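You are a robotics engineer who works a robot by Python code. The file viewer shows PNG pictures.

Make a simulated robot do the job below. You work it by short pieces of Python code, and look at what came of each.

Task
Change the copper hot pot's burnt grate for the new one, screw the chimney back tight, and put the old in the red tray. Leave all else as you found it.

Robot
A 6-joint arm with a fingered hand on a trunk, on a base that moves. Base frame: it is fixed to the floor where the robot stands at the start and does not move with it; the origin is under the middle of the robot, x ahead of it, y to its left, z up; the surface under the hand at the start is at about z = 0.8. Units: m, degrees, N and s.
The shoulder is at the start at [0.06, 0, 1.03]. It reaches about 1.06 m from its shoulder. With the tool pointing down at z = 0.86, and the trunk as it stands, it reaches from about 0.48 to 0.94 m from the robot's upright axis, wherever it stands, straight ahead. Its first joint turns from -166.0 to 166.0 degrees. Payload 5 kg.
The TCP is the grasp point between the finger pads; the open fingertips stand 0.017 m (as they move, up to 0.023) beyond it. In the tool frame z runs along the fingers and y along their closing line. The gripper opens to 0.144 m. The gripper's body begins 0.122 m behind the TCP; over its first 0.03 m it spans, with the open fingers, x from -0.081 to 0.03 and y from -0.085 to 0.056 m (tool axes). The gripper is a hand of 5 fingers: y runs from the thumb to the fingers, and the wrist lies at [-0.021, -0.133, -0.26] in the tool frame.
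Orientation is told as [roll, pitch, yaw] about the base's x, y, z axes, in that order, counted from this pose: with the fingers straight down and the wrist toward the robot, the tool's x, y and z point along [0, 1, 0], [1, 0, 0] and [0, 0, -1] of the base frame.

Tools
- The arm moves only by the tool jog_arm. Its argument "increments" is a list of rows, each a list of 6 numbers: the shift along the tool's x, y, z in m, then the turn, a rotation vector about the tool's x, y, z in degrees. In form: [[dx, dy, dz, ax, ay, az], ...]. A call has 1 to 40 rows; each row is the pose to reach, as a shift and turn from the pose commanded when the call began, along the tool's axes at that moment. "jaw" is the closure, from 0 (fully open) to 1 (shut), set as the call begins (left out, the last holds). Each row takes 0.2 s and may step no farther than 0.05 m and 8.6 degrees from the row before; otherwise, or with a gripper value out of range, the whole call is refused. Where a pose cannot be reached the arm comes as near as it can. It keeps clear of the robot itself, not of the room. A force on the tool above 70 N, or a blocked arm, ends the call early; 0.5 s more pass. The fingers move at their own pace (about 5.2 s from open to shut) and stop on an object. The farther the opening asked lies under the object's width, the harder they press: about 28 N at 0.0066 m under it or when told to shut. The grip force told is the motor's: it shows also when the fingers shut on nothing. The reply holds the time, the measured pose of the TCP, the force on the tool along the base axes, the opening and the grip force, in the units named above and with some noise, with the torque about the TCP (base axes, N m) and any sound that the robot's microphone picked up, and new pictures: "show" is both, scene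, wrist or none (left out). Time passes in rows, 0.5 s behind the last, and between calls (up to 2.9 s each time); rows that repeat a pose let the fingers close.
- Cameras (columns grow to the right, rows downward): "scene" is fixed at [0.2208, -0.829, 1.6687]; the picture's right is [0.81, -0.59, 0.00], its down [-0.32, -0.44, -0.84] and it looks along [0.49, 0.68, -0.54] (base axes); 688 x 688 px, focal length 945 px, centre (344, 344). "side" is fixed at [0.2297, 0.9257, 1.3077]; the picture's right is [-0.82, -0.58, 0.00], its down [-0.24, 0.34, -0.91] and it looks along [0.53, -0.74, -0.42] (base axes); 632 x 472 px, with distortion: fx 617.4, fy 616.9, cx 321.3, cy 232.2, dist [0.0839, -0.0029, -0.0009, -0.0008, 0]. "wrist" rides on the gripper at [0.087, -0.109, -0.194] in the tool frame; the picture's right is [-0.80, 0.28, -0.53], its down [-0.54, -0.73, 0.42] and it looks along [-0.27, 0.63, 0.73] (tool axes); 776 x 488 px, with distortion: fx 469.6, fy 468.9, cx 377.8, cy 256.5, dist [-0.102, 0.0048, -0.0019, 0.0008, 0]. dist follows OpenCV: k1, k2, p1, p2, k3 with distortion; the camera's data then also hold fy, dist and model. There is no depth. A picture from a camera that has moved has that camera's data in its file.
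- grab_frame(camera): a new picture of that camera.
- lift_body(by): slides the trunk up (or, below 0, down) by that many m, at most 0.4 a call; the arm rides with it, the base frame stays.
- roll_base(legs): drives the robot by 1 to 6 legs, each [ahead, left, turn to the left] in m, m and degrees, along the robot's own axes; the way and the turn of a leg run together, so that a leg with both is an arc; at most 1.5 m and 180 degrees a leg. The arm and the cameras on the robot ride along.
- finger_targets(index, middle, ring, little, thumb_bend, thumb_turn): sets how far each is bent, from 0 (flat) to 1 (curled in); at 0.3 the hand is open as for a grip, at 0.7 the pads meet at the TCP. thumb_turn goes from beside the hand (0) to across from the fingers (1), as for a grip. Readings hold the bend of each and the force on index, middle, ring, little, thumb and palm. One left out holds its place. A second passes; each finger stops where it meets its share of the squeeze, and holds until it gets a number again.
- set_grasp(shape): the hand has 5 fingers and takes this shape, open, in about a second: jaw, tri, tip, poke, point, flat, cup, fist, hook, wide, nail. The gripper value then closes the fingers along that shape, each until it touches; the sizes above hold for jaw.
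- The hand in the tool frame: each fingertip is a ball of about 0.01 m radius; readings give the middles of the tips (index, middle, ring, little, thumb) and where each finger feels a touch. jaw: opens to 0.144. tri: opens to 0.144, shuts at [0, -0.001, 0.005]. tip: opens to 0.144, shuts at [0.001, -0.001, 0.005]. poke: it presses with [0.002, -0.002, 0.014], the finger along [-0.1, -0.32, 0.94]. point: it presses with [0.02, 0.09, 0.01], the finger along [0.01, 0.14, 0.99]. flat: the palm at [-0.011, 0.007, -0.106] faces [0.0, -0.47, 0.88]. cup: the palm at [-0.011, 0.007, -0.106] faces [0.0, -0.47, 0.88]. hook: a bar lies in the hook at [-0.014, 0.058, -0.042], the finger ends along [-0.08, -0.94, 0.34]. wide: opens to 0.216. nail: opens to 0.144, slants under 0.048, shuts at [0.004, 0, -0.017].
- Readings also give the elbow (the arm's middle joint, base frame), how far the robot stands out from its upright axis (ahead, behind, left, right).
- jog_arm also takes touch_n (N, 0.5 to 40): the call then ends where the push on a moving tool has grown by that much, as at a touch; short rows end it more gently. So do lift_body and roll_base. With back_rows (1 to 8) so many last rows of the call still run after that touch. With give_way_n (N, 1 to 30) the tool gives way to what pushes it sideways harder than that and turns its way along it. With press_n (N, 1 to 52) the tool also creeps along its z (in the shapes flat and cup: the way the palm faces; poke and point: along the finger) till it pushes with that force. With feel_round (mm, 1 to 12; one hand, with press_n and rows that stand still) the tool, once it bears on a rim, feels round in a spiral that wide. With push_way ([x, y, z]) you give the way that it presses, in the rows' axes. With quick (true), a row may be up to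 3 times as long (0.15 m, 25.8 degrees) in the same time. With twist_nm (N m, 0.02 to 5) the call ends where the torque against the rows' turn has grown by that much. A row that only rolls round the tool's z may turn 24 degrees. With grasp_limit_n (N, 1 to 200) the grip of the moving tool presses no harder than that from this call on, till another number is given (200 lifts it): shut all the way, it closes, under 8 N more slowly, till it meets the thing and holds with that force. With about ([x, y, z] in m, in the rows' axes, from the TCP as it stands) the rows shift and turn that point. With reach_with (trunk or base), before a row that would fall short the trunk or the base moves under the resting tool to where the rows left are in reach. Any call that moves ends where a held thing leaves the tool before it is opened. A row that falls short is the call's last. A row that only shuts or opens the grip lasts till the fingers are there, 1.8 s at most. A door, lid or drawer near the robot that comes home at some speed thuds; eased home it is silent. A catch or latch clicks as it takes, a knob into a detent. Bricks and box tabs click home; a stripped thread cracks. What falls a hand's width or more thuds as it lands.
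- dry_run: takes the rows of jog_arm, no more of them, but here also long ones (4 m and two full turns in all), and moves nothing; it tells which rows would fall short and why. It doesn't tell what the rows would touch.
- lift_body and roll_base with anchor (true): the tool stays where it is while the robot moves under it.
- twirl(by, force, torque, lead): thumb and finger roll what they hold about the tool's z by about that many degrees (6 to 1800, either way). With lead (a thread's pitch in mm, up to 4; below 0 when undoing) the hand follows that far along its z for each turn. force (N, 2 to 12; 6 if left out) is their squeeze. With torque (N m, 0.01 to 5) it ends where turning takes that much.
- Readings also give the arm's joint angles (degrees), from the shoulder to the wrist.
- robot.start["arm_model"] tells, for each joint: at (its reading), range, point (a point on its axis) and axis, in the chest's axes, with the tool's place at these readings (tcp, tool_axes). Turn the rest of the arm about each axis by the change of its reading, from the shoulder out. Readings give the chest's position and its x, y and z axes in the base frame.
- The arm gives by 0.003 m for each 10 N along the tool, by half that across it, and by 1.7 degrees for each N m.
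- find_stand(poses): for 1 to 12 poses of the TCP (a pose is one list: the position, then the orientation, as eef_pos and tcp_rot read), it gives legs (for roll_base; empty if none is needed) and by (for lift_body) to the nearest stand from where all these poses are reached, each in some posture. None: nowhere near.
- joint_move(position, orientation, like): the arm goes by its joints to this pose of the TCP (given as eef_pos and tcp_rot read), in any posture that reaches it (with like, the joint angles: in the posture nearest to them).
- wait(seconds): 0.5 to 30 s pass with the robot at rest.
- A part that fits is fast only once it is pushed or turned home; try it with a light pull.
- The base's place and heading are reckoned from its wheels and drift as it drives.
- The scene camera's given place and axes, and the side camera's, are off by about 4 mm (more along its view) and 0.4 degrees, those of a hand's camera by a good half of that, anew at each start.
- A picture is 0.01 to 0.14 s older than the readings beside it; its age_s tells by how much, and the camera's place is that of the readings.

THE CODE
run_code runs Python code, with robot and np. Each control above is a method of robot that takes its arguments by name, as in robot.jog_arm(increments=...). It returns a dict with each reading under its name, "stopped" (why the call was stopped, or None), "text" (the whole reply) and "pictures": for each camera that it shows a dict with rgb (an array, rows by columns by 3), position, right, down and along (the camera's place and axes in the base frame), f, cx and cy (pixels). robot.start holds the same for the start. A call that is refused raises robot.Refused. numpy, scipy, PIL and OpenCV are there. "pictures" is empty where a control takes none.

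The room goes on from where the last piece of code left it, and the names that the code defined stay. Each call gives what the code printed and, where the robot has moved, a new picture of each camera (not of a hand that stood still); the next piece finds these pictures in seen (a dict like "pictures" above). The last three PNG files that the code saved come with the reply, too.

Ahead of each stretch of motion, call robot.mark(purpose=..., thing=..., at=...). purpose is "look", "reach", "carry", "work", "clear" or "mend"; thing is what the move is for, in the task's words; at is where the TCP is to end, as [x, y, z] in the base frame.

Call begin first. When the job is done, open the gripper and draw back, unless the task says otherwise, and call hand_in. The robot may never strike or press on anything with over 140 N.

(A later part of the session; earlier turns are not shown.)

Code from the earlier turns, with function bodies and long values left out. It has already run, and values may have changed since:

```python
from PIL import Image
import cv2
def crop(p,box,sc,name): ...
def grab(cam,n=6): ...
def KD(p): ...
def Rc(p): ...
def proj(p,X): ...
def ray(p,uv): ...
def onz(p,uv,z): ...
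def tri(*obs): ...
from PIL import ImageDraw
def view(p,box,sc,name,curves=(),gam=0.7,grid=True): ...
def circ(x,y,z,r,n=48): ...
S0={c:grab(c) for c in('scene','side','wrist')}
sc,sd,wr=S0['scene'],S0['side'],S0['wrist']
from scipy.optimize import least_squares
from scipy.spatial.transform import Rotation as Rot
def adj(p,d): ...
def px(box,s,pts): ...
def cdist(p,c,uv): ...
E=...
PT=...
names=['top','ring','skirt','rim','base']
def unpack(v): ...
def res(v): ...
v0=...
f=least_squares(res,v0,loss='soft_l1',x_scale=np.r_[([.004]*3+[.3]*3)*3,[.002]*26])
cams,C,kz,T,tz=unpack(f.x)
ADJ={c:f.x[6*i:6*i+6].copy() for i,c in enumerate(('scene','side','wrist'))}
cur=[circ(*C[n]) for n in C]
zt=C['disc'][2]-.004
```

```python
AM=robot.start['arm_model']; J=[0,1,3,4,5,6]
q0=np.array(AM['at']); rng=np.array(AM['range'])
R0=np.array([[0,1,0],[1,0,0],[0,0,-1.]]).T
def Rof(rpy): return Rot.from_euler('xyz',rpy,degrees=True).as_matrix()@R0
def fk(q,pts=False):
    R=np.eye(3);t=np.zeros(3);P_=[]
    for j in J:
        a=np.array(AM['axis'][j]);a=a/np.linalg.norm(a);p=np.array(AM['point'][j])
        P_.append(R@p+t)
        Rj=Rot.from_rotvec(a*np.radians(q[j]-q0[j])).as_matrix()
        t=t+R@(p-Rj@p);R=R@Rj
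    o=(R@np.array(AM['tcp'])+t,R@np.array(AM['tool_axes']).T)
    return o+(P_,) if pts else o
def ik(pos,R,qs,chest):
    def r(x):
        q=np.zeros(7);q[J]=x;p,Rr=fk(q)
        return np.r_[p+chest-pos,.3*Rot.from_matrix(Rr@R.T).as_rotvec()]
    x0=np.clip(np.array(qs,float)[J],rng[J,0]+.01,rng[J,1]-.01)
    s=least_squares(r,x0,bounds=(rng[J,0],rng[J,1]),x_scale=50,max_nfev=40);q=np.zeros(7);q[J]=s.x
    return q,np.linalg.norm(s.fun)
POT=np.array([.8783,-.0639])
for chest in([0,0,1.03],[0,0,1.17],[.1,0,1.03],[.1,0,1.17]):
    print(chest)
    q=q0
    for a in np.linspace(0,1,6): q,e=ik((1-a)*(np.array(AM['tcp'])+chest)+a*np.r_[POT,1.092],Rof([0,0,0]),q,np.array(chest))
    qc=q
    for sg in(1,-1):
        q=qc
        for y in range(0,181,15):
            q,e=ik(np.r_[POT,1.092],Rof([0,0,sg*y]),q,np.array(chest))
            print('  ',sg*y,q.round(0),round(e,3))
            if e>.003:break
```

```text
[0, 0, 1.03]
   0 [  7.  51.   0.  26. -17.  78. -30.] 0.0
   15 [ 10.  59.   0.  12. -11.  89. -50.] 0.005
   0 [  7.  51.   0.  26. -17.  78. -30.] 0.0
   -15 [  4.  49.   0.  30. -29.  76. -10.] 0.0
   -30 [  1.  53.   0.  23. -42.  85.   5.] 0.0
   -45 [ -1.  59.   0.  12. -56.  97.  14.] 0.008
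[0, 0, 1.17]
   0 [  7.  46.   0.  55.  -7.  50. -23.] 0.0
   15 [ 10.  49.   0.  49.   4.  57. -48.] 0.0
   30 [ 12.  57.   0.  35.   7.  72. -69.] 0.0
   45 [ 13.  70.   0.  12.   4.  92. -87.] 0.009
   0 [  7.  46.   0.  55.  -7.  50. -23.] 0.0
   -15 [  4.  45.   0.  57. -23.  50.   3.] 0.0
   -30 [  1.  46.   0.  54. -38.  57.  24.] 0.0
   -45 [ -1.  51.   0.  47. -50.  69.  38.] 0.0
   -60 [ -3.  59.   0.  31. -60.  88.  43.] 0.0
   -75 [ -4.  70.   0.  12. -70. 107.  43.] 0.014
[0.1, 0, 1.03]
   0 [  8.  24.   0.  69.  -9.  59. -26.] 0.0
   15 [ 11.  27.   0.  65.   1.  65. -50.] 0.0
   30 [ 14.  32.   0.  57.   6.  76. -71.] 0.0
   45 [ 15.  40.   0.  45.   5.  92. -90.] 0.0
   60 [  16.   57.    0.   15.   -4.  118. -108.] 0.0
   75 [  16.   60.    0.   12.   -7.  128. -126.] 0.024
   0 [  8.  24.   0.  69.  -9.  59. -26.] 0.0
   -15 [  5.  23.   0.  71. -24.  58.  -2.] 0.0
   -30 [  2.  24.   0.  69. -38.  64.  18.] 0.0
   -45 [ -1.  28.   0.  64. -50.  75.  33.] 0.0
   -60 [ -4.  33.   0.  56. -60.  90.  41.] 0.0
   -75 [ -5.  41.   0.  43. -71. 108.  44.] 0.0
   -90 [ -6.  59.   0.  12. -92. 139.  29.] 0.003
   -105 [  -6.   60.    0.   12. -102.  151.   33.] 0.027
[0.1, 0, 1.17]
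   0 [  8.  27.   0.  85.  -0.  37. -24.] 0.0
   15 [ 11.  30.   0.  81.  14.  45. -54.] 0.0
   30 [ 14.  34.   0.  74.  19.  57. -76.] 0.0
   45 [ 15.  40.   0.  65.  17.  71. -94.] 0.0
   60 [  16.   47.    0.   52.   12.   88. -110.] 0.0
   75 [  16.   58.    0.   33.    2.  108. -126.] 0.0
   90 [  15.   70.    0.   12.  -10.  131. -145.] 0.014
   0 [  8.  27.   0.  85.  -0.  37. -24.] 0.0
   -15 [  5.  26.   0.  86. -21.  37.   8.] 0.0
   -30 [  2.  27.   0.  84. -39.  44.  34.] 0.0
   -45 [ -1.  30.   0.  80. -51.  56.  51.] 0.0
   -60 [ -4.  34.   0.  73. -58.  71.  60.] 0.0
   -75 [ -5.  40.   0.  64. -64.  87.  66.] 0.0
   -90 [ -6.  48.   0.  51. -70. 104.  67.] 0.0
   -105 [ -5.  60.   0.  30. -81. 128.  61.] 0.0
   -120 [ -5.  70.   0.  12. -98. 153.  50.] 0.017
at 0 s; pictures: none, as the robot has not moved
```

```python
chest=np.array([.1,0,1.17])
for n,p,y in[('tray',[.565,.015,.895],0),('tray',[.565,.015,.895],-30),('tray',[.565,.015,1.0],0),('tray',[.565,.015,1.0],-40),('new',[.608,-.308,.89],0),('new',[.608,-.308,.89],-30),('park',[.735,.15,.945],0),('park',[.735,.15,.945],30),('park',[.735,.15,.945],-30),('lift',[*POT,1.22],0),('lift',[*POT,1.22],50),('old',[*POT,1.02],0),('ch',[*POT,1.15],-90)]:
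    q,e=ik(np.array(p),Rof([0,0,y]),[8,27,0,85,0,37,-24],chest);print(n,y,q.round(0),round(e,4))
print('card corner',onz(cams['scene'],(248,383),zt),onz(cams['side'],(265,286),zt),onz(cams['scene'],(333,339),zt))
print('handle L',tri((cams['scene'],(307,356)),(cams['side'],(321,177.5))))
print('handle R',tri((cams['scene'],(502,465.5)),(cams['wrist'],(453,110))))
from scipy.spatial.transform import Slerp
from scipy.interpolate import PchipInterpolator
ST={}
def sync(r): ST['p']=np.array(r['eef_pos']);ST['R']=Rof(r['tcp_rot'])
def show(r,full=False):
    ST['last']=r
    ks=['stopped','t','eef_pos','tcp_rot','wrist_force','wrist_torque','width','grip_force','finger forces']
    print(r['text'] if full else {k:r.get(k) for k in ks})
    ex=set(r)-set(robot.start)-{'text','pictures'}
    if ex and not full: print({k:r[k] for k in ex})
def rows_of(poses):
    return [list(map(float,np.r_[ST['R'].T@(np.array(p)-ST['p']),np.degrees(Rot.from_matrix(ST['R'].T@R).as_rotvec())])) for p,R in poses]
def run(poses,full=False,**kw):
    r=robot.jog_arm(increments=rows_of(poses),**kw); show(r,full)
    if r['stopped'] or 'press_n' in kw or 'give_way_n' in kw: sync(r)
    else: ST['p'],ST['R']=np.array(poses[-1][0],float),poses[-1][1]
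    return r
def path(way,rpy=None,step=.03,astep=7,blend=.03,nmin=2,rspan=(0,1)):
    W=[ST['p']]+[np.array(w,float) for w in way]; pts=[W[0]]
    for i in range(1,len(W)-1):
        a,b,c=W[i-1:i+2];la,lc=np.linalg.norm(a-b),np.linalg.norm(c-b)
        A=b+(a-b)/la*min(blend,la*.5);Cc=b+(c-b)/lc*min(blend,lc*.5)
        pts+=[(1-t)**2*A+2*t*(1-t)*b+t*t*Cc for t in np.linspace(0,1,12)]
    pts=np.array(pts+[W[-1]]);L=np.r_[0,np.cumsum(np.linalg.norm(np.diff(pts,axis=0),axis=1)+1e-12)]
    R1=ST['R'] if rpy is None else Rof(rpy)
    rv=Rot.from_matrix(R1@ST['R'].T).as_rotvec();ang=np.degrees(np.linalg.norm(rv))
    n=max(nmin,int(np.ceil(1.25*max(L[-1]/step,ang/astep/(rspan[1]-rspan[0])))))
    out=[]
    for t in np.arange(1,n+1)/n:
        s=ease(t); u=np.clip((s-rspan[0])/(rspan[1]-rspan[0]),0,1)
        out.append((np.array([np.interp(s*L[-1],L,pts[:,k]) for k in range(3)]),Rot.from_rotvec(rv*u).as_matrix()@ST['R']))
    return out
def ease(t,a=.2):
    v=1/(1-a)
    return v*t*t/(2*a) if t<a else 1-v*(1-t)**2/(2*a) if t>1-a else v*(t-a/2)
```

```text
tray 0 [  1.   8.   0. 147.  -3. -11.   7.] 0.0185
tray -30 [ -13.    9.    0.  147. -105.   28.  128.] 0.0077
tray 0 [  1. -12.   0. 147.   2.  11.  -9.] 0.0075
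tray -40 [-16.  -8.   0. 144. -68.  42.  91.] 0.0
new 0 [  46.   27.    0.  119.   69.   31. -123.] 0.0
new -30 [ 39.  22.   0. 127. -40.  -9.  37.] 0.0
park 0 [-16.  21.   0. 118. -65.  13.  71.] 0.0
park 30 [ -8.  22.   0. 115.  57.  17. -83.] 0.0
park -30 [-24.  24.   0. 112. -69.  40.  91.] 0.0
lift 0 [  8.  24.   0.  71.  -8.  57. -26.] 0.0
lift 50 [ 15.  43.   0.  42.   5.  96. -96.] 0.0
old 0 [  8.  31.   0.  89.   6.  27. -25.] 0.0
ch -90 [ -6.  48.   0.  42. -74. 114.  58.] 0.0
card corner [0.8187 0.2624 0.8045] [0.8154 0.2624 0.8045] [1.004  0.289  0.8045]
handle L (array([0.8232, 0.0954, 0.9423]), [array([-0.3,  0.5]), array([-0.3, -0.4])])
handle R (array([ 0.88  , -0.2355,  0.9418]), [array([ 0.1, -0.6]), array([-0.2,  0.7])])
at 0 s; pictures: none, as the robot has not moved
```

```python
for bx in(.04,.06,.08):
  for h in(1.03,1.07,1.11,1.15):
    chest=np.array([bx,0,h]);o=[]
    qc,e=ik(np.r_[POT,1.092],Rof([0,0,0]),[8,27,0,70,0,50,-24],chest)
    for sg in(1,-1):
        q=qc
        for y in range(0,181,5):
            q,e=ik(np.r_[POT,1.097],Rof([0,0,sg*y]),q,chest)
            if e>.001 or q[3]<30:break
        o.append(sg*(y-5))
    s=''
    for n,p,y in[('tray',[.575,.015,.88],0),('trayhi',[.575,.015,1.0],0),('new',[.608,-.308,.88],0),('new',[.608,-.308,.88],-25),('park',[.735,.15,.945],0),('lift',[*POT,1.21],0)]:
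        q,e=ik(np.array(p),Rof([0,0,y]),[8,27,0,85,0,37,-24],chest); s+=f' {n}:{q[3]:.0f},{q[4]:.0f},{q[5]:.0f}'+('!' if e>.001 else '')
    print(bx,h,o,s)
```

```text
0.04 1.03 [25, -50]  tray:137,0,13 trayhi:127,-8,35 new:109,37,38 new:115,19,19 park:101,-27,32 lift:12,-25,96!
0.04 1.07 [35, -60]  tray:138,8,5 trayhi:131,-6,28 new:110,45,34 new:117,30,13 park:104,-29,27 lift:23,-21,88
0.04 1.11 [40, -70]  tray:139,-12,-3 trayhi:134,-3,20 new:111,53,31 new:117,53,9 park:105,-34,21 lift:41,-16,75
0.04 1.15 [45, -75]  tray:139,-1,-11 trayhi:137,0,13 new:111,62,29 new:118,93,7 park:107,-41,17 lift:50,-13,66
0.06 1.03 [35, -60]  tray:140,0,13 trayhi:130,-8,36 new:112,38,39 new:118,22,19 park:105,-28,31 lift:12,-26,99!
0.06 1.07 [45, -70]  tray:142,9,4 trayhi:134,-6,28 new:113,46,35 new:120,36,13 park:107,-31,26 lift:39,-18,80
0.06 1.11 [50, -75]  tray:143,-10,-4 trayhi:137,-3,21 new:114,55,32 new:120,62,9 park:109,-36,20 lift:50,-14,71
0.06 1.15 [55, -85]  tray:143,-1,-12 trayhi:140,0,13 new:114,64,30 new:121,101,9 park:110,-45,16 lift:58,-11,63
0.08 1.03 [45, -70]  tray:143,0,13 trayhi:133,-8,37 new:114,39,39 new:121,26,19 park:109,-29,31 lift:34,-20,87
0.08 1.07 [50, -80]  tray:145,10,4 trayhi:137,-6,29 new:116,47,35 new:122,42,13 park:111,-32,25 lift:48,-16,76
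0.08 1.11 [60, -85]  tray:146,-9,-5 trayhi:140,-3,21 new:117,56,32 new:123,70,10 park:113,-39,20 lift:57,-13,68
0.08 1.15 [65, -90]  tray:146,-0,-14 trayhi:143,0,13 new:117,66,30 new:123,106,10 park:114,-50,15 lift:64,-10,60
at 0 s; pictures: none, as the robot has not moved
```

```python
robot.mark(purpose='reach',thing='chimney',at=[.878,-.064,1.093])
show(robot.lift_body(by=.12))
r=robot.roll_base(legs=[[.08,0,0]]); show(r)
r=robot.set_grasp(shape='tri'); show(r,True); sync(r)
ps=path([[*POT,1.145]],[0,0,-80],step=.04,astep=7.5)
print(len(ps)); print(robot.dry_run(increments=rows_of(ps))['text'])
```

```text
{'stopped': None, 't': 2.0, 'eef_pos': [0.5013, -0.1996, 1.1468], 'tcp_rot': [0.0, 0.1, 0.0], 'wrist_force': [-0.3, -0.9, 0.6], 'wrist_torque': [-0.01, -0.05, 0.02], 'width': 0.1437, 'grip_force': 0.0, 'finger forces': [0.0, 0.0, 0.0, 0.0, 0.0, 0.0]}
{'stopped': None, 't': 3.4, 'eef_pos': [0.5794, -0.1998, 1.1479], 'tcp_rot': [0.0, 0.1, 0.0], 'wrist_force': [1.1, -0.1, 0.3], 'wrist_torque': [-0.02, 0.02, -0.04], 'width': 0.1438, 'grip_force': 0.0, 'finger forces': [0.0, 0.1, 0.0, 0.0, 0.1, 0.0]}
t: 4.3
eef_pos: [0.5792, -0.1998, 1.1483]
tcp_rot: [0.0, 0.0, -0.1]
wrist_force: [-0.2, 0.4, -0.4]
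wrist_torque: [-0.04, -0.02, 0.01]
width: 0.1422
grip_force: 0.1
shape: tri
bend: [0.31, 0.3, 0.93, 0.93, 0.31, 0.97]
finger forces: [0.0, 0.0, 0.0, 0.0, 0.1, 0.1]
fingertips: [[0.0125, 0.0807, 0.0054], [-0.0131, 0.0821, 0.0055], [-0.0358, -0.0108, -0.0741], [-0.0523, -0.0128, -0.0809], [0.0003, -0.0833, 0.0021]]
joint angles: [35.7, -10.0, 0.0, 119.1, 17.2, 50.8, -66.3]
elbow: [0.1238, 0.0131, 1.508]
trunk travel left (down, up): [-0.559, 0.031]
robot x, y, heading: [0.0819, -0.0001, 0.1]
stands out: [0.608, 0.319, 0.319, 0.319]
chest position: [0.0795, -0.0003, 1.1491]
chest axes: [[1.0, -0.0002, -0.0004], [0.0002, 1.0, 0.0001], [0.0004, -0.0001, 1.0]]
14
every row is in reach
fingertips at the last pose, as now bent (base frame): [[0.904, -0.14, 1.139], [0.88, -0.146, 1.138], [0.841, -0.058, 1.218], [0.825, -0.059, 1.225], [0.864, 0.019, 1.141]]
at 4 s; pictures: scene, wrist, side
```

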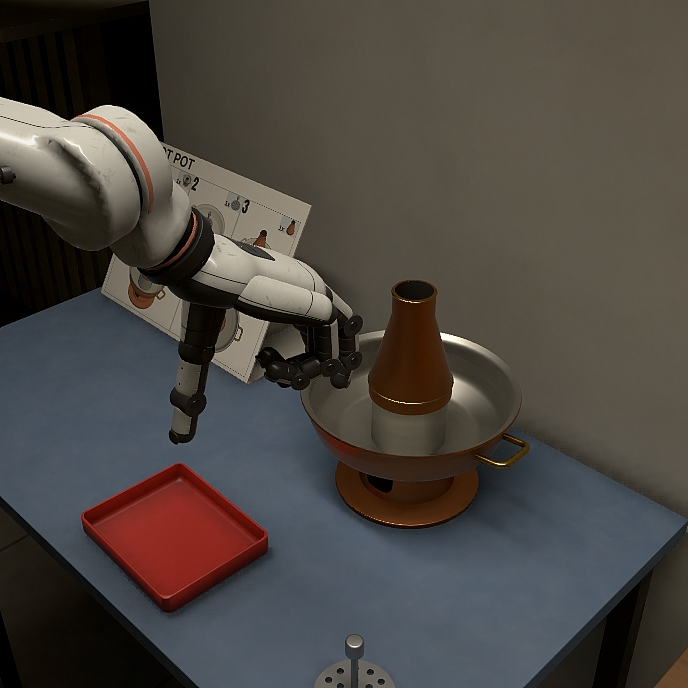

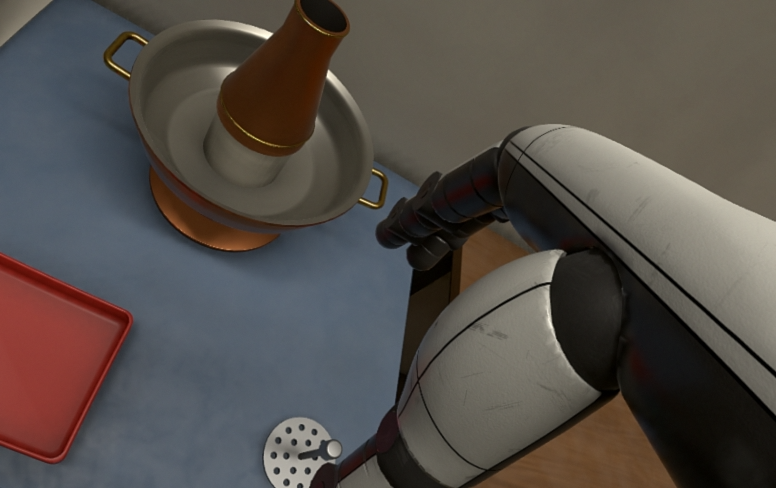

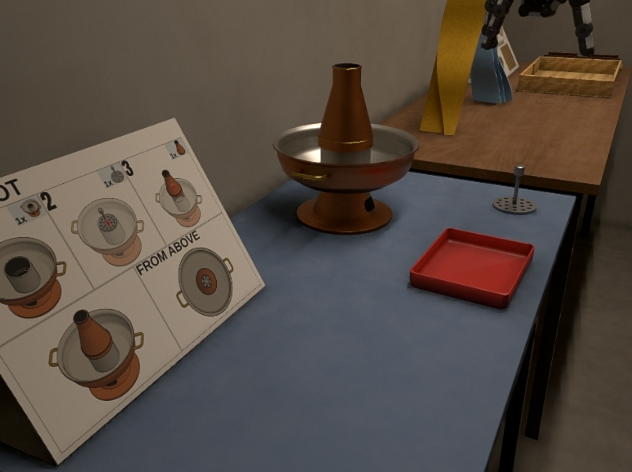

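```python
S1={c:grab(c) for c in('scene','side','wrist')}; S1['r']=ST['last']
r=run(ps,jaw=.38,full=True)
S2={c:grab(c) for c in('scene','side','wrist')}; S2['r']=r
cur=[circ(*C[n]) for n in C]
view(S1['wrist'],(90,0,400,260),3.5,'a.png',cur); view(S2['wrist'],(150,150,600,488),2.5,'b.png',cur)
```

```text
t: 8.2
eef_pos: [0.8784, -0.0638, 1.1432]
tcp_rot: [0.1, -0.2, -79.6]
wrist_force: [0.4, 0.2, 1.1]
wrist_torque: [0.02, 0.01, -0.02]
width: 0.0889
grip_force: 0.1
shape: tri
bend: [0.45, 0.45, 0.95, 0.96, 0.46, 0.99]
finger forces: [0.0, 0.0, 0.0, 0.1, 0.0, 0.1]
fingertips: [[0.012, 0.0541, 0.0061], [-0.0139, 0.0548, 0.007], [-0.0342, -0.0105, -0.0784], [-0.0524, -0.0122, -0.0882], [-0.0003, -0.0559, 0.0041]]
joint angles: [-5.3, 46.5, 0.0, 43.4, -70.2, 105.1, 52.8]
elbow: [0.4236, 0.0255, 1.3643]
joints allow a turn about the tool's z of: [10.0, -140.0]
trunk travel left (down, up): [-0.559, 0.031]
robot x, y, heading: [0.0818, -0.0001, 0.1]
stands out: [0.879, 0.319, 0.319, 0.319]
chest position: [0.0816, 0.0015, 1.1502]
chest axes: [[1.0, -0.0002, -0.0016], [0.0002, 1.0, -0.0004], [0.0016, 0.0004, 1.0]]
at 8 s; pictures: scene, wrist, side, a.png, b.png
```

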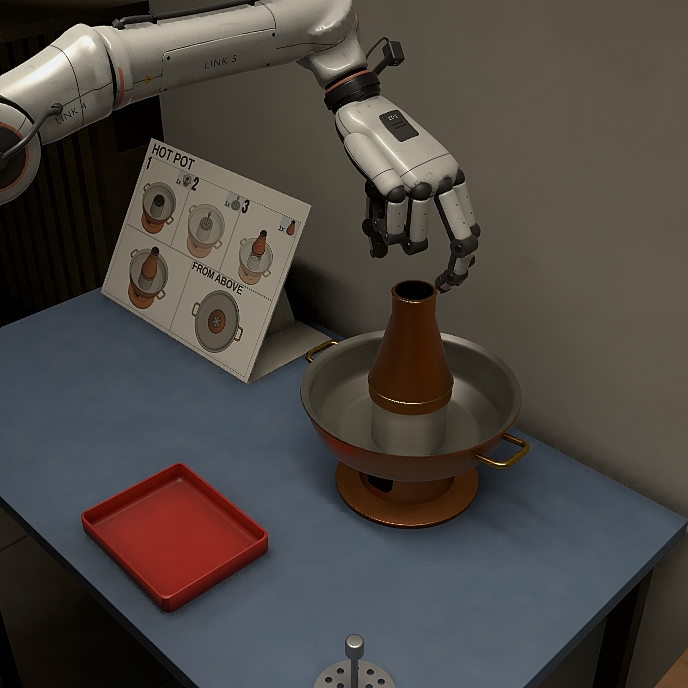

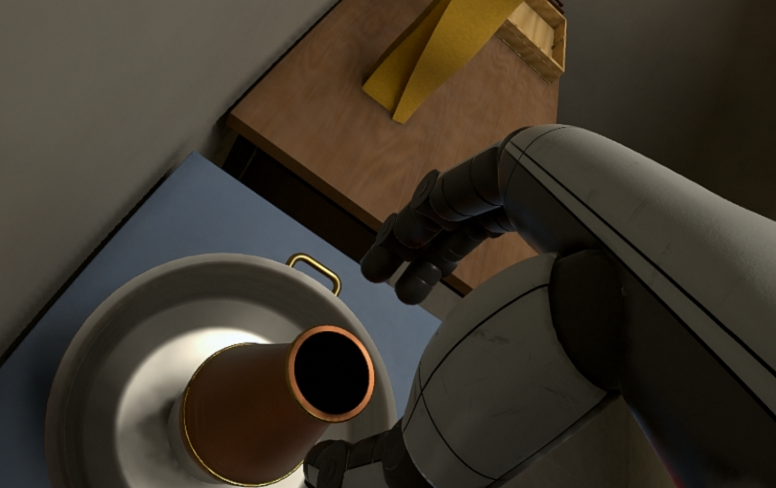

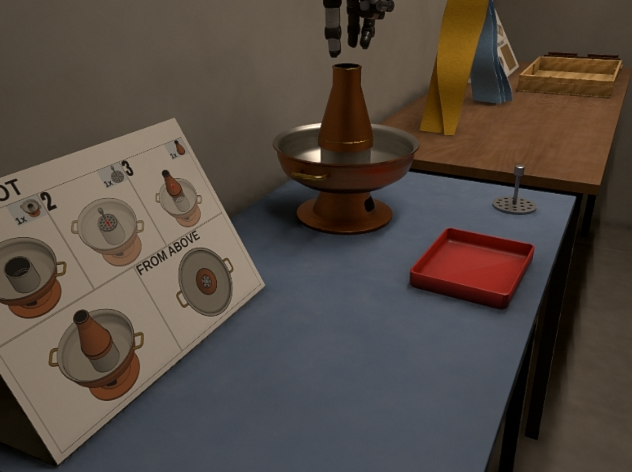

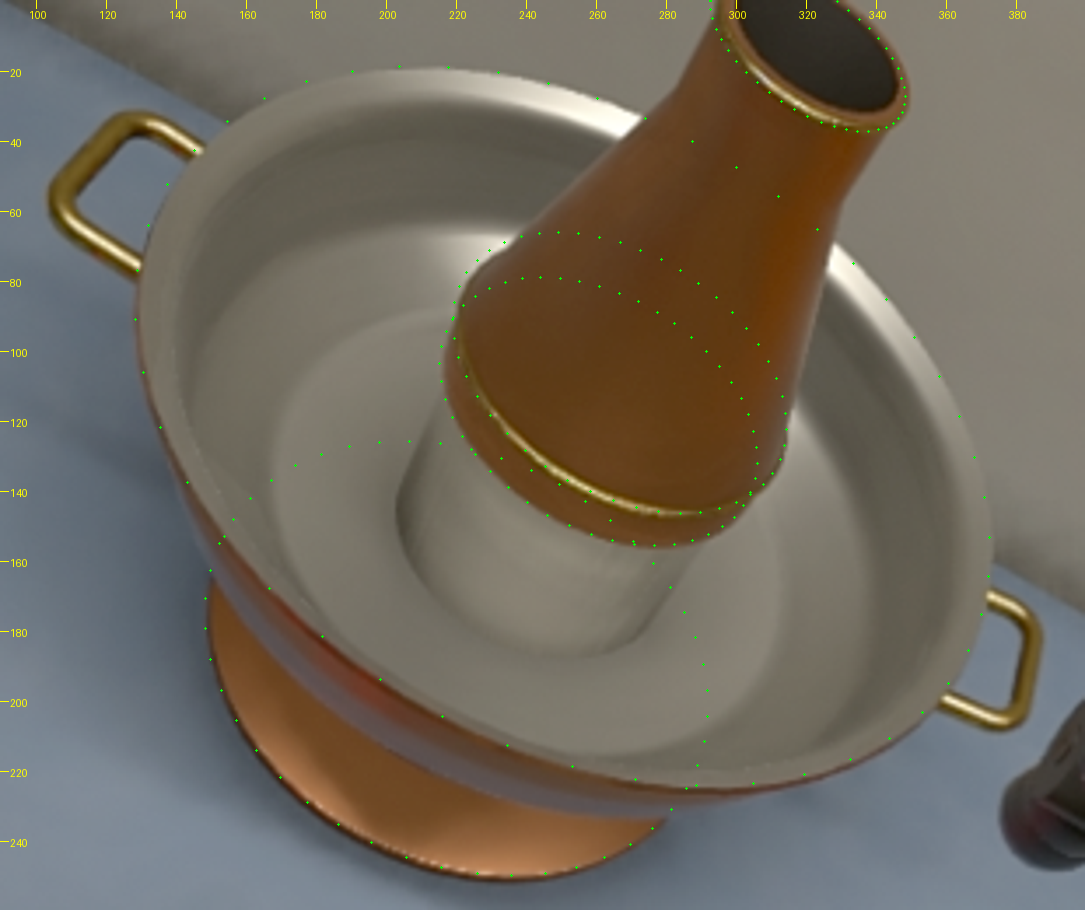

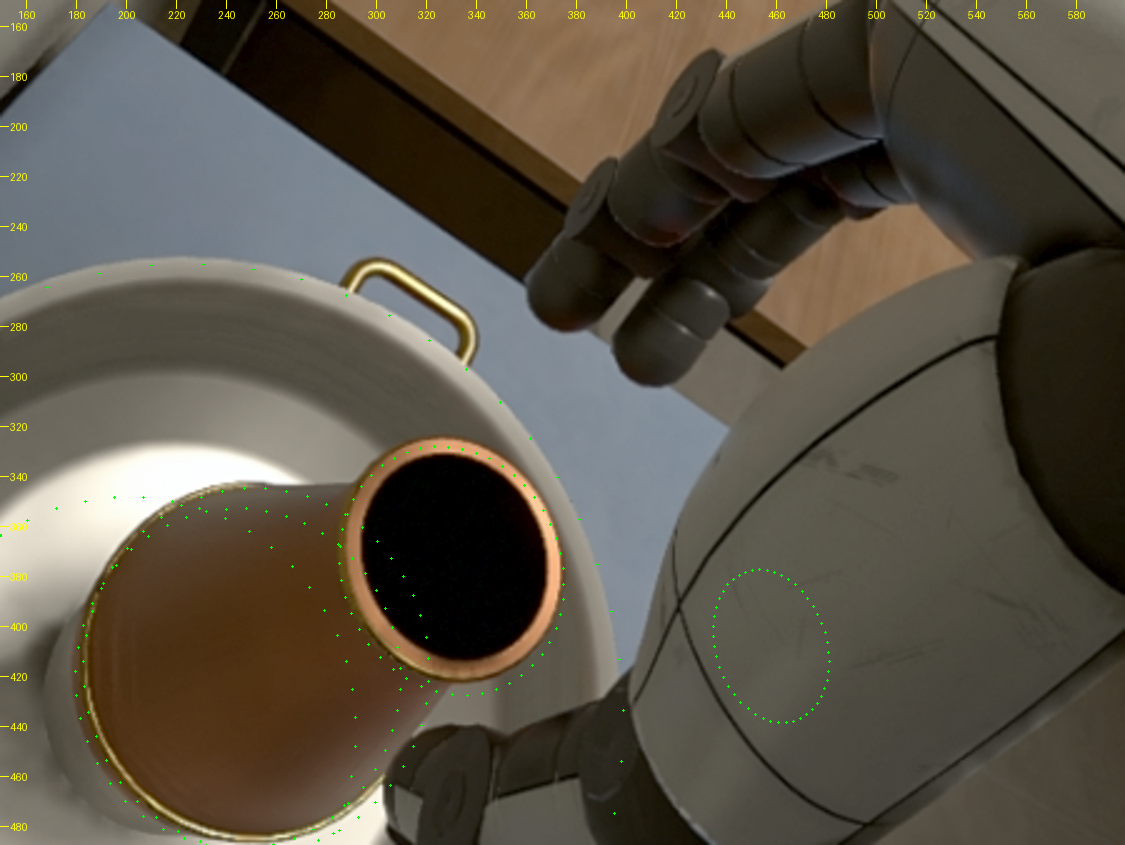

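```python
def adjw(p,d):
    Rm=Rc(p).T
    return adj(p,np.r_[Rm@d[:3],Rm@d[3:]])
def tipsW(r): return np.array(r['fingertips'])@Rof(r['tcp_rot']).T+np.array(r['eef_pos'])
print(proj(S2['wrist'],tipsW(S2['r'])[[0,1,4]]))
E['top']['w1']=px((90,0),3.5,[(716,15),(760,92),(850,133),(909,92),(880,32)])
E['skirt']['w1']=px((90,0),3.5,[(444,380),(500,478),(580,531),(660,548)])
E['rim']['w1']=px((90,0),3.5,[(139,320),(420,67),(600,100),(240,120),(300,620),(700,788),(992,540),(900,310)])
E['base']['w1']=px((90,0),3.5,[(209,630),(300,793),(510,876)])
E['top']['w2']=px((150,150),2.5,[(339,545),(445,436),(562,570),(465,682),(528,482),(373,635),(372,466),(535,650)])
E['ring']['w2']=px((150,150),2.5,[(82,660),(245,481),(255,841),(128,547),(135,790)])
E['rim']['w2']=px((150,150),2.5,[(180,257),(20,288),(330,283),(500,391),(590,550),(616,670)])
view(S1['wrist'],(255,405,355,488),9,'a.png',cur)
view(S2['wrist'],(340,230,450,320),9,'b.png',[tipsW(S2['r'])])
view(adj(S2['side'],ADJ['side']),(300,0,400,90),9,'c.png',[tipsW(S2['r'])])
```

```text
[[376.0511 268.4751]
 [410.6274 291.6834]
 [329.2763 466.5501]]
at 8 s; pictures: a.png, b.png, c.png
```

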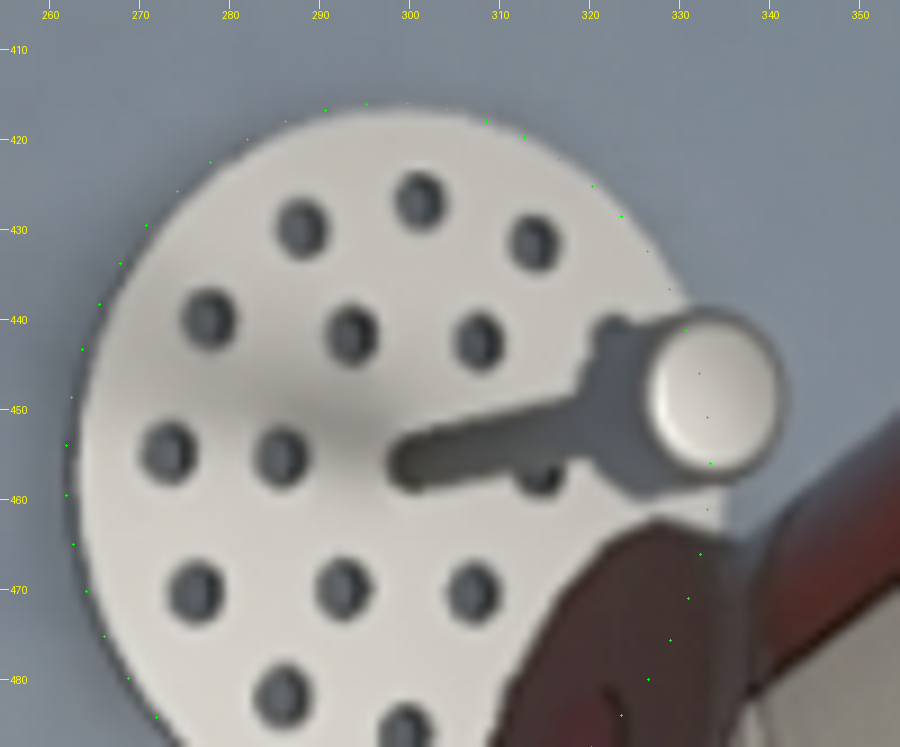

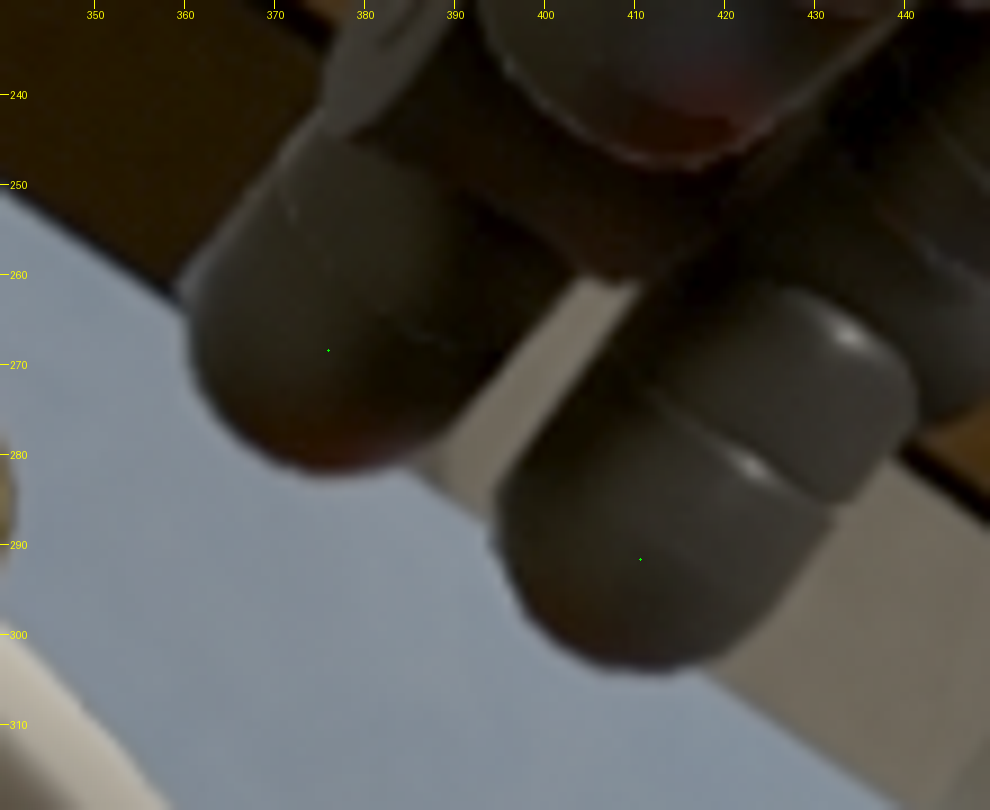

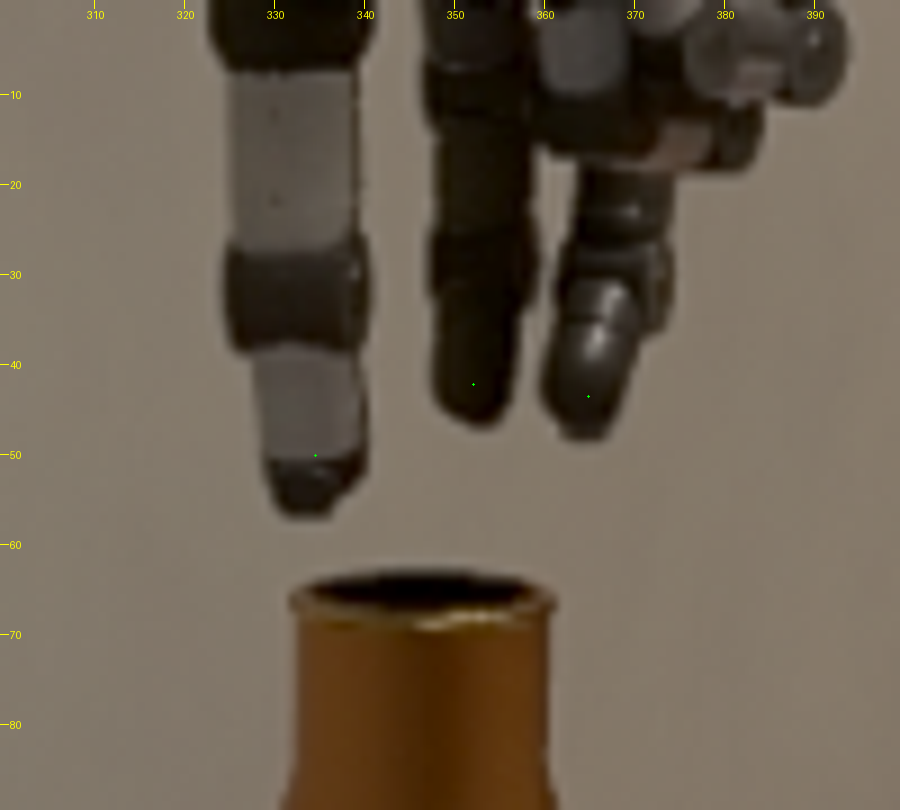

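```python
E['disc']['w1']=px((255,405),9,[(78,460),(400,110),(180,220),(620,207),(170,720),(728,510)])
def unpack(v):
    cams={c:adj(S0[c],v[6*i:6*i+6]) for i,c in enumerate(('scene','side'))}
    cams['wrist']=adj(adjw(S0['wrist'],v[12:18]),np.r_[v[44:46],0,0,0,v[46]]);cams['w1']=adjw(S1['wrist'],v[12:18]);cams['w2']=adjw(S2['wrist'],v[12:18])
    cx,cy=v[18:20]; C={n:(cx,cy,v[20+2*i],v[21+2*i]) for i,n in enumerate(names)}
    C['disc']=tuple(v[30:34]); return cams,C,v[34],v[35:43].reshape(4,2),v[43]
def res2(v):
    r=list(res(v)); cams,C,kz,T,tz=unpack(v); g=C['disc']
    r+=list(v[44:46]/.0015)+[v[46]/.1]
    r+=list((proj(cams['w1'],[g[0],g[1],kz])[0]-(334,448.5))/.4)+list((proj(cams['w1'],g[:3])[0]-(300.3,456.1))/.4)
    t=tipsW(S2['r'])
    r+=list(((proj(cams['w2'],t[:2])-[[376.5,266.7],[410.7,288.7]])/1.2).ravel())
    r+=list(((proj(cams['side'],t[:2])-[[352.3,42],[364.5,43.3]])/.7).ravel())
    return np.array(r)
f2=least_squares(res2,np.r_[f.x,0,0,0],loss='soft_l1',x_scale=np.r_[([.004]*3+[.3]*3)*3,[.002]*28,.1])
cams,C,kz,T,tz=unpack(f2.x)
print(f2.x[:18].reshape(3,6),f2.x[44:]); 
for n in C: print(n,np.array(C[n]))
print(kz,T,tz, np.sqrt(np.mean(f2.fun**2)))
print(np.sqrt(np.diag(np.linalg.inv(f2.jac.T@f2.jac)))[18:])
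ADJ={c:f2.x[6*i:6*i+6].copy() for i,c in enumerate(('scene','side','wrist'))}
def G(n=4): return {'scene':adj(grab('scene',n),ADJ['scene']),'side':adj(grab('side',n),ADJ['side']),'wrist':adjw(grab('wrist',n),ADJ['wrist'])}
x,y=C['top'][:2]
for z in(1.08,1.07,1.065,1.06): print(z,proj(cams['side'],[x,y,z]),proj(cams['scene'],[x,y,z]))
```

```text
[[-0.0009 -0.0045  0.0013  0.2735  0.0612 -0.0461]
 [ 0.0004 -0.0026  0.0024  0.0964  0.2227  0.1721]
 [-0.0003  0.0007  0.002  -0.0483  0.0602 -0.0114]] [-0.0004 -0.0008  0.0142]
top [ 0.8791 -0.0666  1.0997  0.0284]
ring [ 0.8791 -0.0666  0.9711  0.0556]
skirt [ 0.8791 -0.0666  0.9521  0.0544]
rim [ 0.8791 -0.0666  0.958   0.1431]
base [ 0.8791 -0.0666  0.8061  0.0992]
disc [ 0.6082 -0.311   0.807   0.0448]
0.8909052757353826 [[ 0.4976 -0.0897]
 [ 0.6476 -0.0707]
 [ 0.4762  0.0976]
 [ 0.6255  0.1153]] 0.8284257707193082 1.0109956834357305
[0.0005 0.0006 0.0007 0.0001 0.0008 0.0002 0.001  0.0006 0.0008 0.0003 0.0011 0.0004 0.0007 0.0006 0.0012 0.0002 0.0012 0.0013 0.0012 0.0011 0.0011 0.0015
 0.0022 0.0015 0.0016 0.0013 0.0005 0.0006 0.0723]
1.08 [[346.3884  77.662 ]] [[413.2498 304.9832]]
1.07 [[346.2793  83.0676]] [[412.9601 311.9492]]
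1.065 [[346.2251  85.7536]] [[412.8163 315.4082]]
1.06 [[346.1712  88.4287]] [[412.6732 318.8513]]
at 8 s; pictures: none, as the robot has not moved
```

```python
POT=np.array([.8791,-.0666]); 
def hold(n): return [(ST['p'].copy(),ST['R'].copy())]*n
robot.mark(purpose='reach',thing='chimney',at=[*POT,1.088])
r=run(path([[*POT,1.125],[*POT,1.089]],step=.02,blend=.01)+[(np.r_[POT,1.089],ST['R'])]*2,jaw=.48)
r=run(hold(1),jaw=1,full=True)
```

```text
{'stopped': None, 't': 9.7, 'eef_pos': [0.8789, -0.066, 1.0889], 'tcp_rot': [-0.1, -0.3, -80.2], 'wrist_force': [-0.2, -0.1, 0.7], 'wrist_torque': [-0.03, 0.01, -0.02], 'width': 0.0737, 'grip_force': 0.0, 'finger forces': [0.1, 0.0, 0.1, 0.1, 0.1, 0.1]}
{"joints allow a turn about the tool's z of": [10.0, -150.0], 'mean force': [0.23, -0.26, -0.26]}
t: 11.6
eef_pos: [0.8789, -0.0658, 1.0884]
tcp_rot: [-0.1, -0.3, -80.2]
wrist_force: [-0.7, 0.0, -0.1]
mean force: [0.16, 0.0, 0.29]
wrist_torque: [0.04, -0.04, 0.01]
width: 0.0444
grip_force: 27.9
shape: tri
bend: [0.58, 0.59, 0.98, 1.0, 0.56, 1.0]
finger forces: [13.0, 11.9, 0.0, 0.0, 26.1, 0.0]
fingertips: [[0.0131, 0.0311, 0.0043], [-0.0134, 0.0313, 0.0047], [-0.0345, -0.0101, -0.0862], [-0.051, -0.0111, -0.0939], [0.0001, -0.0345, 0.0044]]
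touch: [[0.0112, 0.0241, 0.0048], [-0.0101, 0.0245, 0.0049], -, -, [0.0008, -0.0264, 0.0039]]
joint angles: [-5.2, 46.7, 0.0, 50.9, -67.2, 97.3, 61.2]
elbow: [0.4235, 0.0261, 1.3639]
joints allow a turn about the tool's z of: [10.0, -150.0]
trunk travel left (down, up): [-0.559, 0.031]
robot x, y, heading: [0.0819, -0.0001, 0.1]
stands out: [0.882, 0.319, 0.319, 0.319]
chest position: [0.0819, 0.0016, 1.1501]
chest axes: [[1.0, -0.0001, -0.0018], [0.0001, 1.0, -0.0005], [0.0018, 0.0005, 1.0]]
at 12 s; pictures: scene, wrist, side
```

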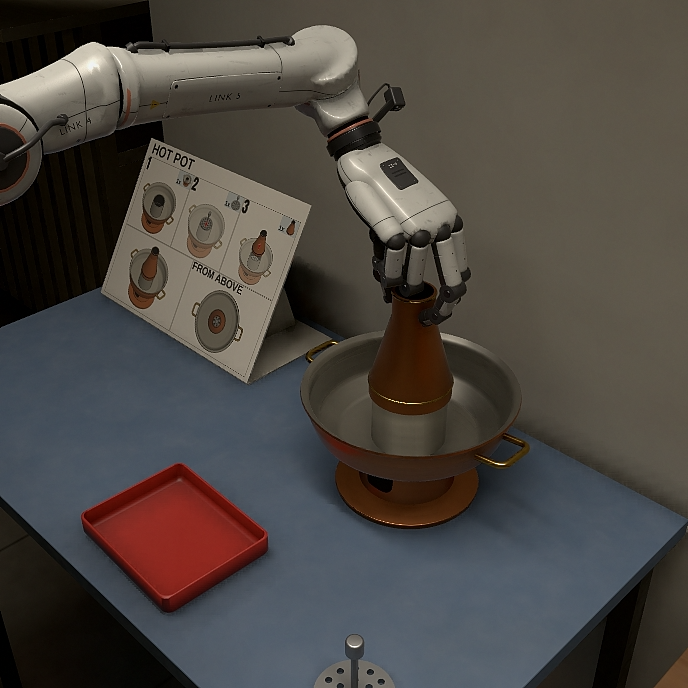

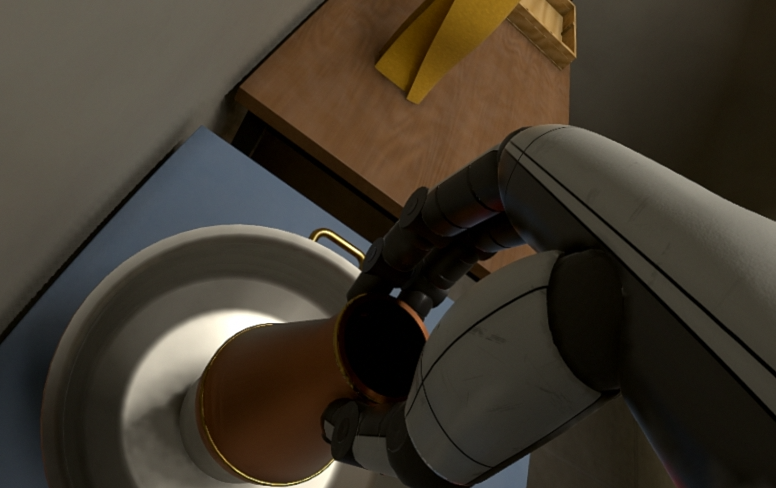

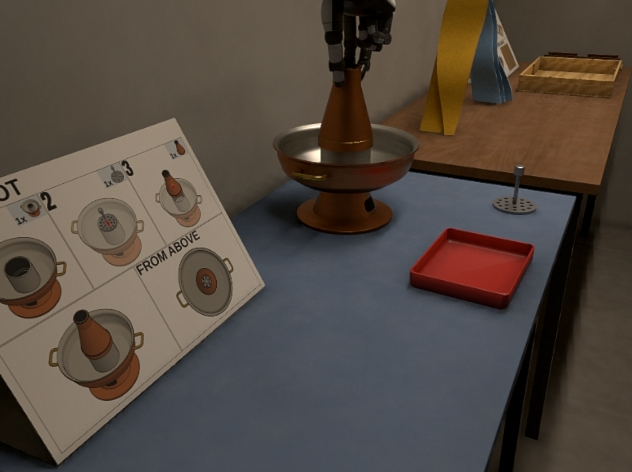

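```python
S3=G(); S3['r']=ST['last']
def turn(y0,y1,z0,z1,astep=8,xy=None,n=None):
    xy=POT if xy is None else xy
    n=n or max(2,int(np.ceil(1.25*abs(y1-y0)/astep)))
    return [(np.r_[xy,z0+(z1-z0)*ease(t)],Rof([0,0,y0+(y1-y0)*ease(t)])) for t in np.arange(1,n+1)/n]
robot.mark(purpose='work',thing='chimney',at=[*POT,1.09])
r=run(turn(-80,-55,1.089,1.0893,astep=4),twist_nm=1.5,full=True)
S4=G(); S4['r']=r
def pair(a,b,cam,box,s,name):
    view(a[cam],box,s,'t1.png');view(b[cam],box,s,'t2.png')
    A,B=Image.open('t1.png'),Image.open('t2.png');im=Image.new('RGB',(A.width*2,A.height));im.paste(A,(0,0));im.paste(B,(A.width,0))
    import os;os.remove('t1.png');os.remove('t2.png');im.save(name)
pair(S3,S4,'scene',(290,260,540,540),3,'a.png')
```

```text
t: 13.9
eef_pos: [0.8785, -0.0665, 1.089]
tcp_rot: [-0.2, 0.0, -55.4]
wrist_force: [1.5, -0.6, 0.1]
wrist_torque: [-0.05, 0.01, -0.19]
width: 0.0433
grip_force: 28.4
shape: tri
bend: [0.58, 0.59, 1.0, 1.0, 0.57, 1.0]
finger forces: [13.8, 14.8, 0.0, 0.0, 25.1, 0.1]
fingertips: [[0.0131, 0.0311, 0.0043], [-0.013, 0.0301, 0.0045], [-0.0355, -0.0054, -0.0933], [-0.0527, -0.0081, -0.1007], [0.0008, -0.0351, 0.0039]]
touch: [[0.0126, 0.0235, 0.0049], [-0.0096, 0.0244, 0.0049], -, -, [0.0034, -0.0269, 0.0038]]
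joint angles: [-2.8, 35.6, 0.0, 68.9, -55.8, 70.0, 53.4]
elbow: [0.3747, 0.0151, 1.4117]
joints allow a turn about the tool's z of: [40.0, -120.0]
trunk travel left (down, up): [-0.559, 0.031]
robot x, y, heading: [0.0819, -0.0, 0.1]
stands out: [0.862, 0.319, 0.319, 0.319]
chest position: [0.082, 0.0014, 1.1501]
chest axes: [[1.0, -0.0001, -0.0019], [0.0001, 1.0, -0.0003], [0.0019, 0.0003, 1.0]]
at 14 s; pictures: scene, wrist, side, a.png
```

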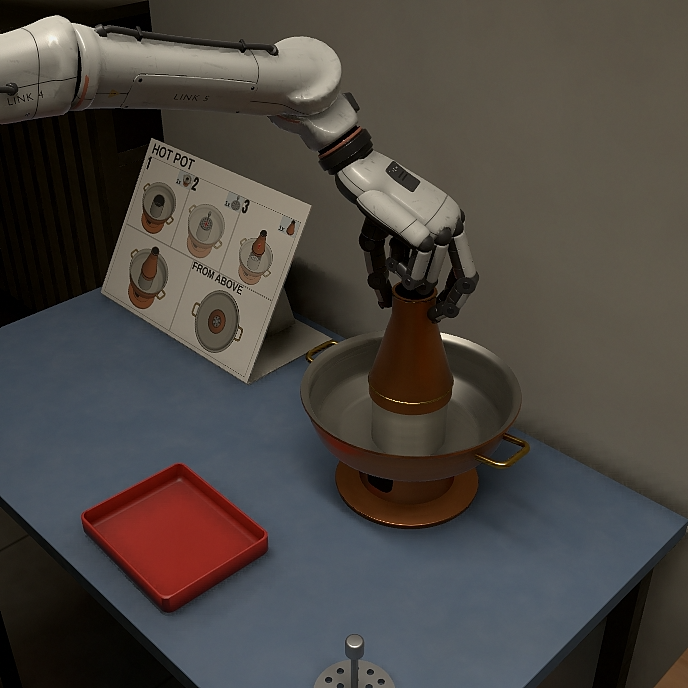

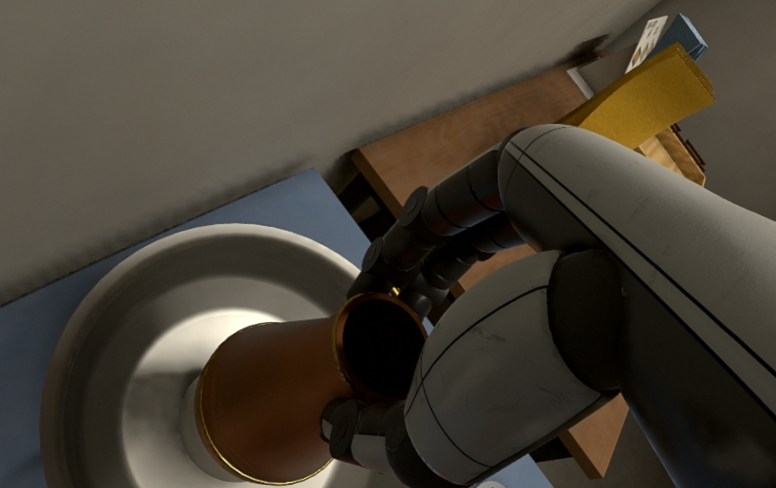

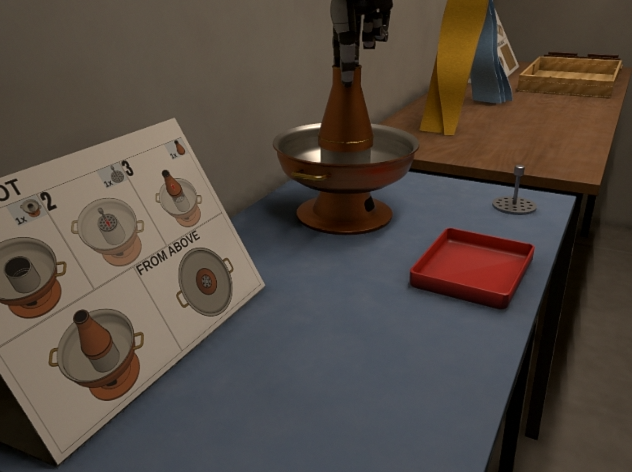

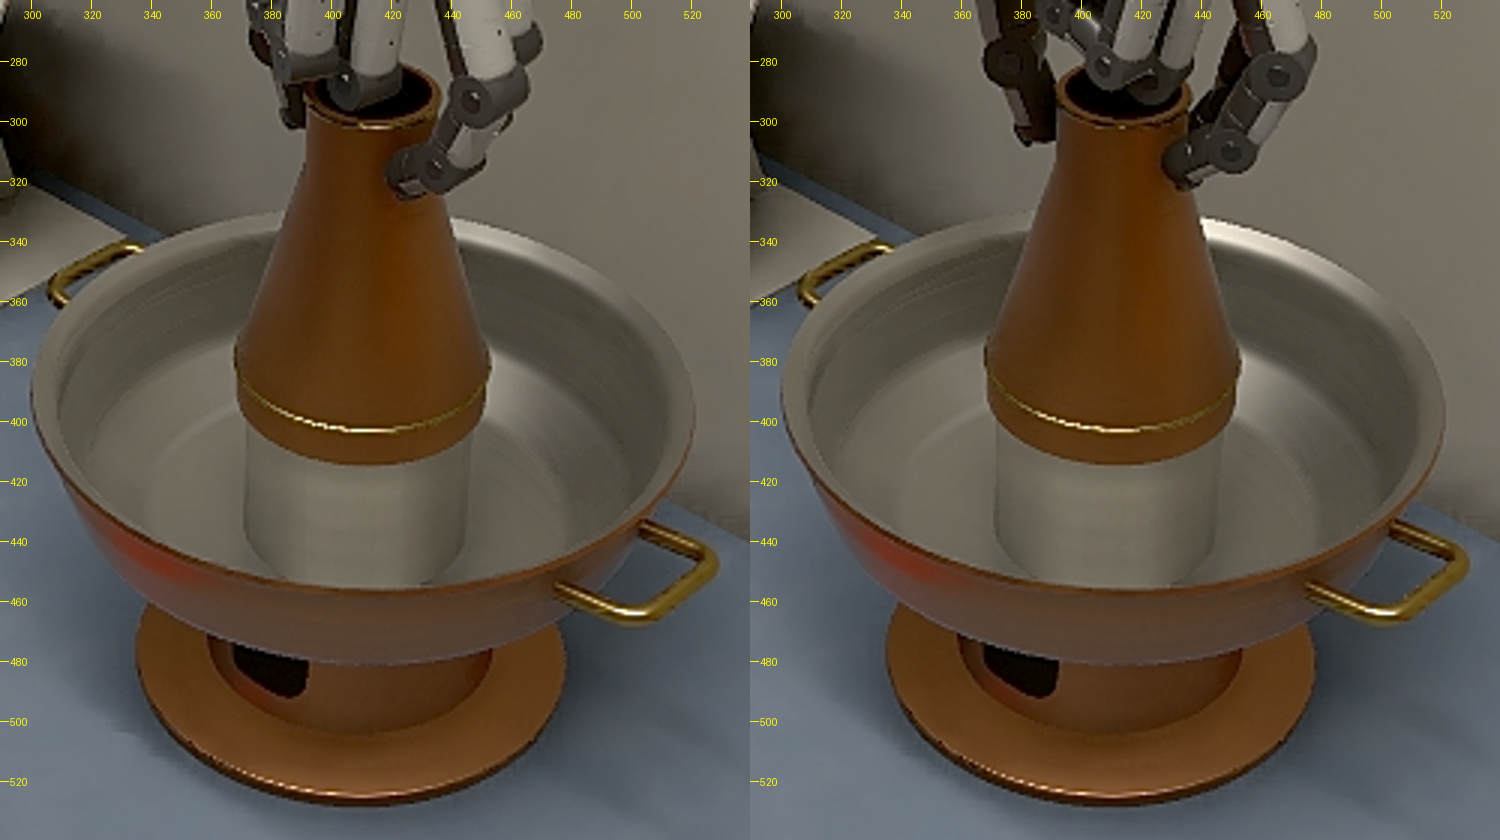

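```python
ps=turn(-55,60,1.0893,1.0908,astep=10)
r=run(ps+[ps[-1]]*2,twist_nm=1.0,full=True)
S5=G(); S5['r']=r
pair(S3,S5,'scene',(290,260,540,540),3,'a.png')
def skirt(S):
    a=S['scene']['rgb'].astype(float); red=(a[...,0]-a[...,2])/(a.sum(2)+1)
    pr=a[395:425,404:416,2].mean(1); lo,hi=pr[12:15].mean(),pr[-4:].mean()
    i=12+np.argmax(pr[12:]>(lo+hi)/2); v=395+i-1+((lo+hi)/2-pr[i-1])/(pr[i]-pr[i-1])
    return v
print(skirt(S0),skirt(S3),skirt(S4),skirt(S5))
```

```text
t: 17.4
eef_pos: [0.8796, -0.0659, 1.0899]
tcp_rot: [-0.1, -0.2, 60.2]
wrist_force: [3.7, 0.0, -1.4]
mean force: [3.16, -0.1, -0.81]
wrist_torque: [-0.04, -0.08, -0.08]
width: 0.0434
grip_force: 27.7
shape: tri
bend: [0.58, 0.58, 1.0, 1.0, 0.56, 1.0]
finger forces: [14.3, 15.1, 0.1, 0.1, 25.6, 0.0]
fingertips: [[0.0131, 0.0311, 0.0043], [-0.012, 0.0306, 0.0051], [-0.0355, -0.0054, -0.0933], [-0.0527, -0.0081, -0.1007], [-0.0003, -0.0344, 0.0046]]
touch: [[0.0107, 0.025, 0.0046], [-0.0096, 0.0237, 0.0045], -, -, [0.0007, -0.0268, 0.0048]]
joint angles: [15.6, 52.2, 0.0, 41.1, 8.5, 94.2, -109.0]
elbow: [0.4317, -0.0816, 1.3329]
joints allow a turn about the tool's z of: [150.0, -10.0]
trunk travel left (down, up): [-0.559, 0.031]
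robot x, y, heading: [0.0819, -0.0001, 0.1]
stands out: [0.893, 0.319, 0.319, 0.319]
chest position: [0.0818, -0.0006, 1.1508]
chest axes: [[1.0, -0.0003, -0.0024], [0.0003, 1.0, 0.0001], [0.0024, -0.0001, 1.0]]
414.7705544933078 414.7790991902834 414.62625208681135 413.6269183548189
at 17 s; pictures: scene, wrist, side, a.png
```

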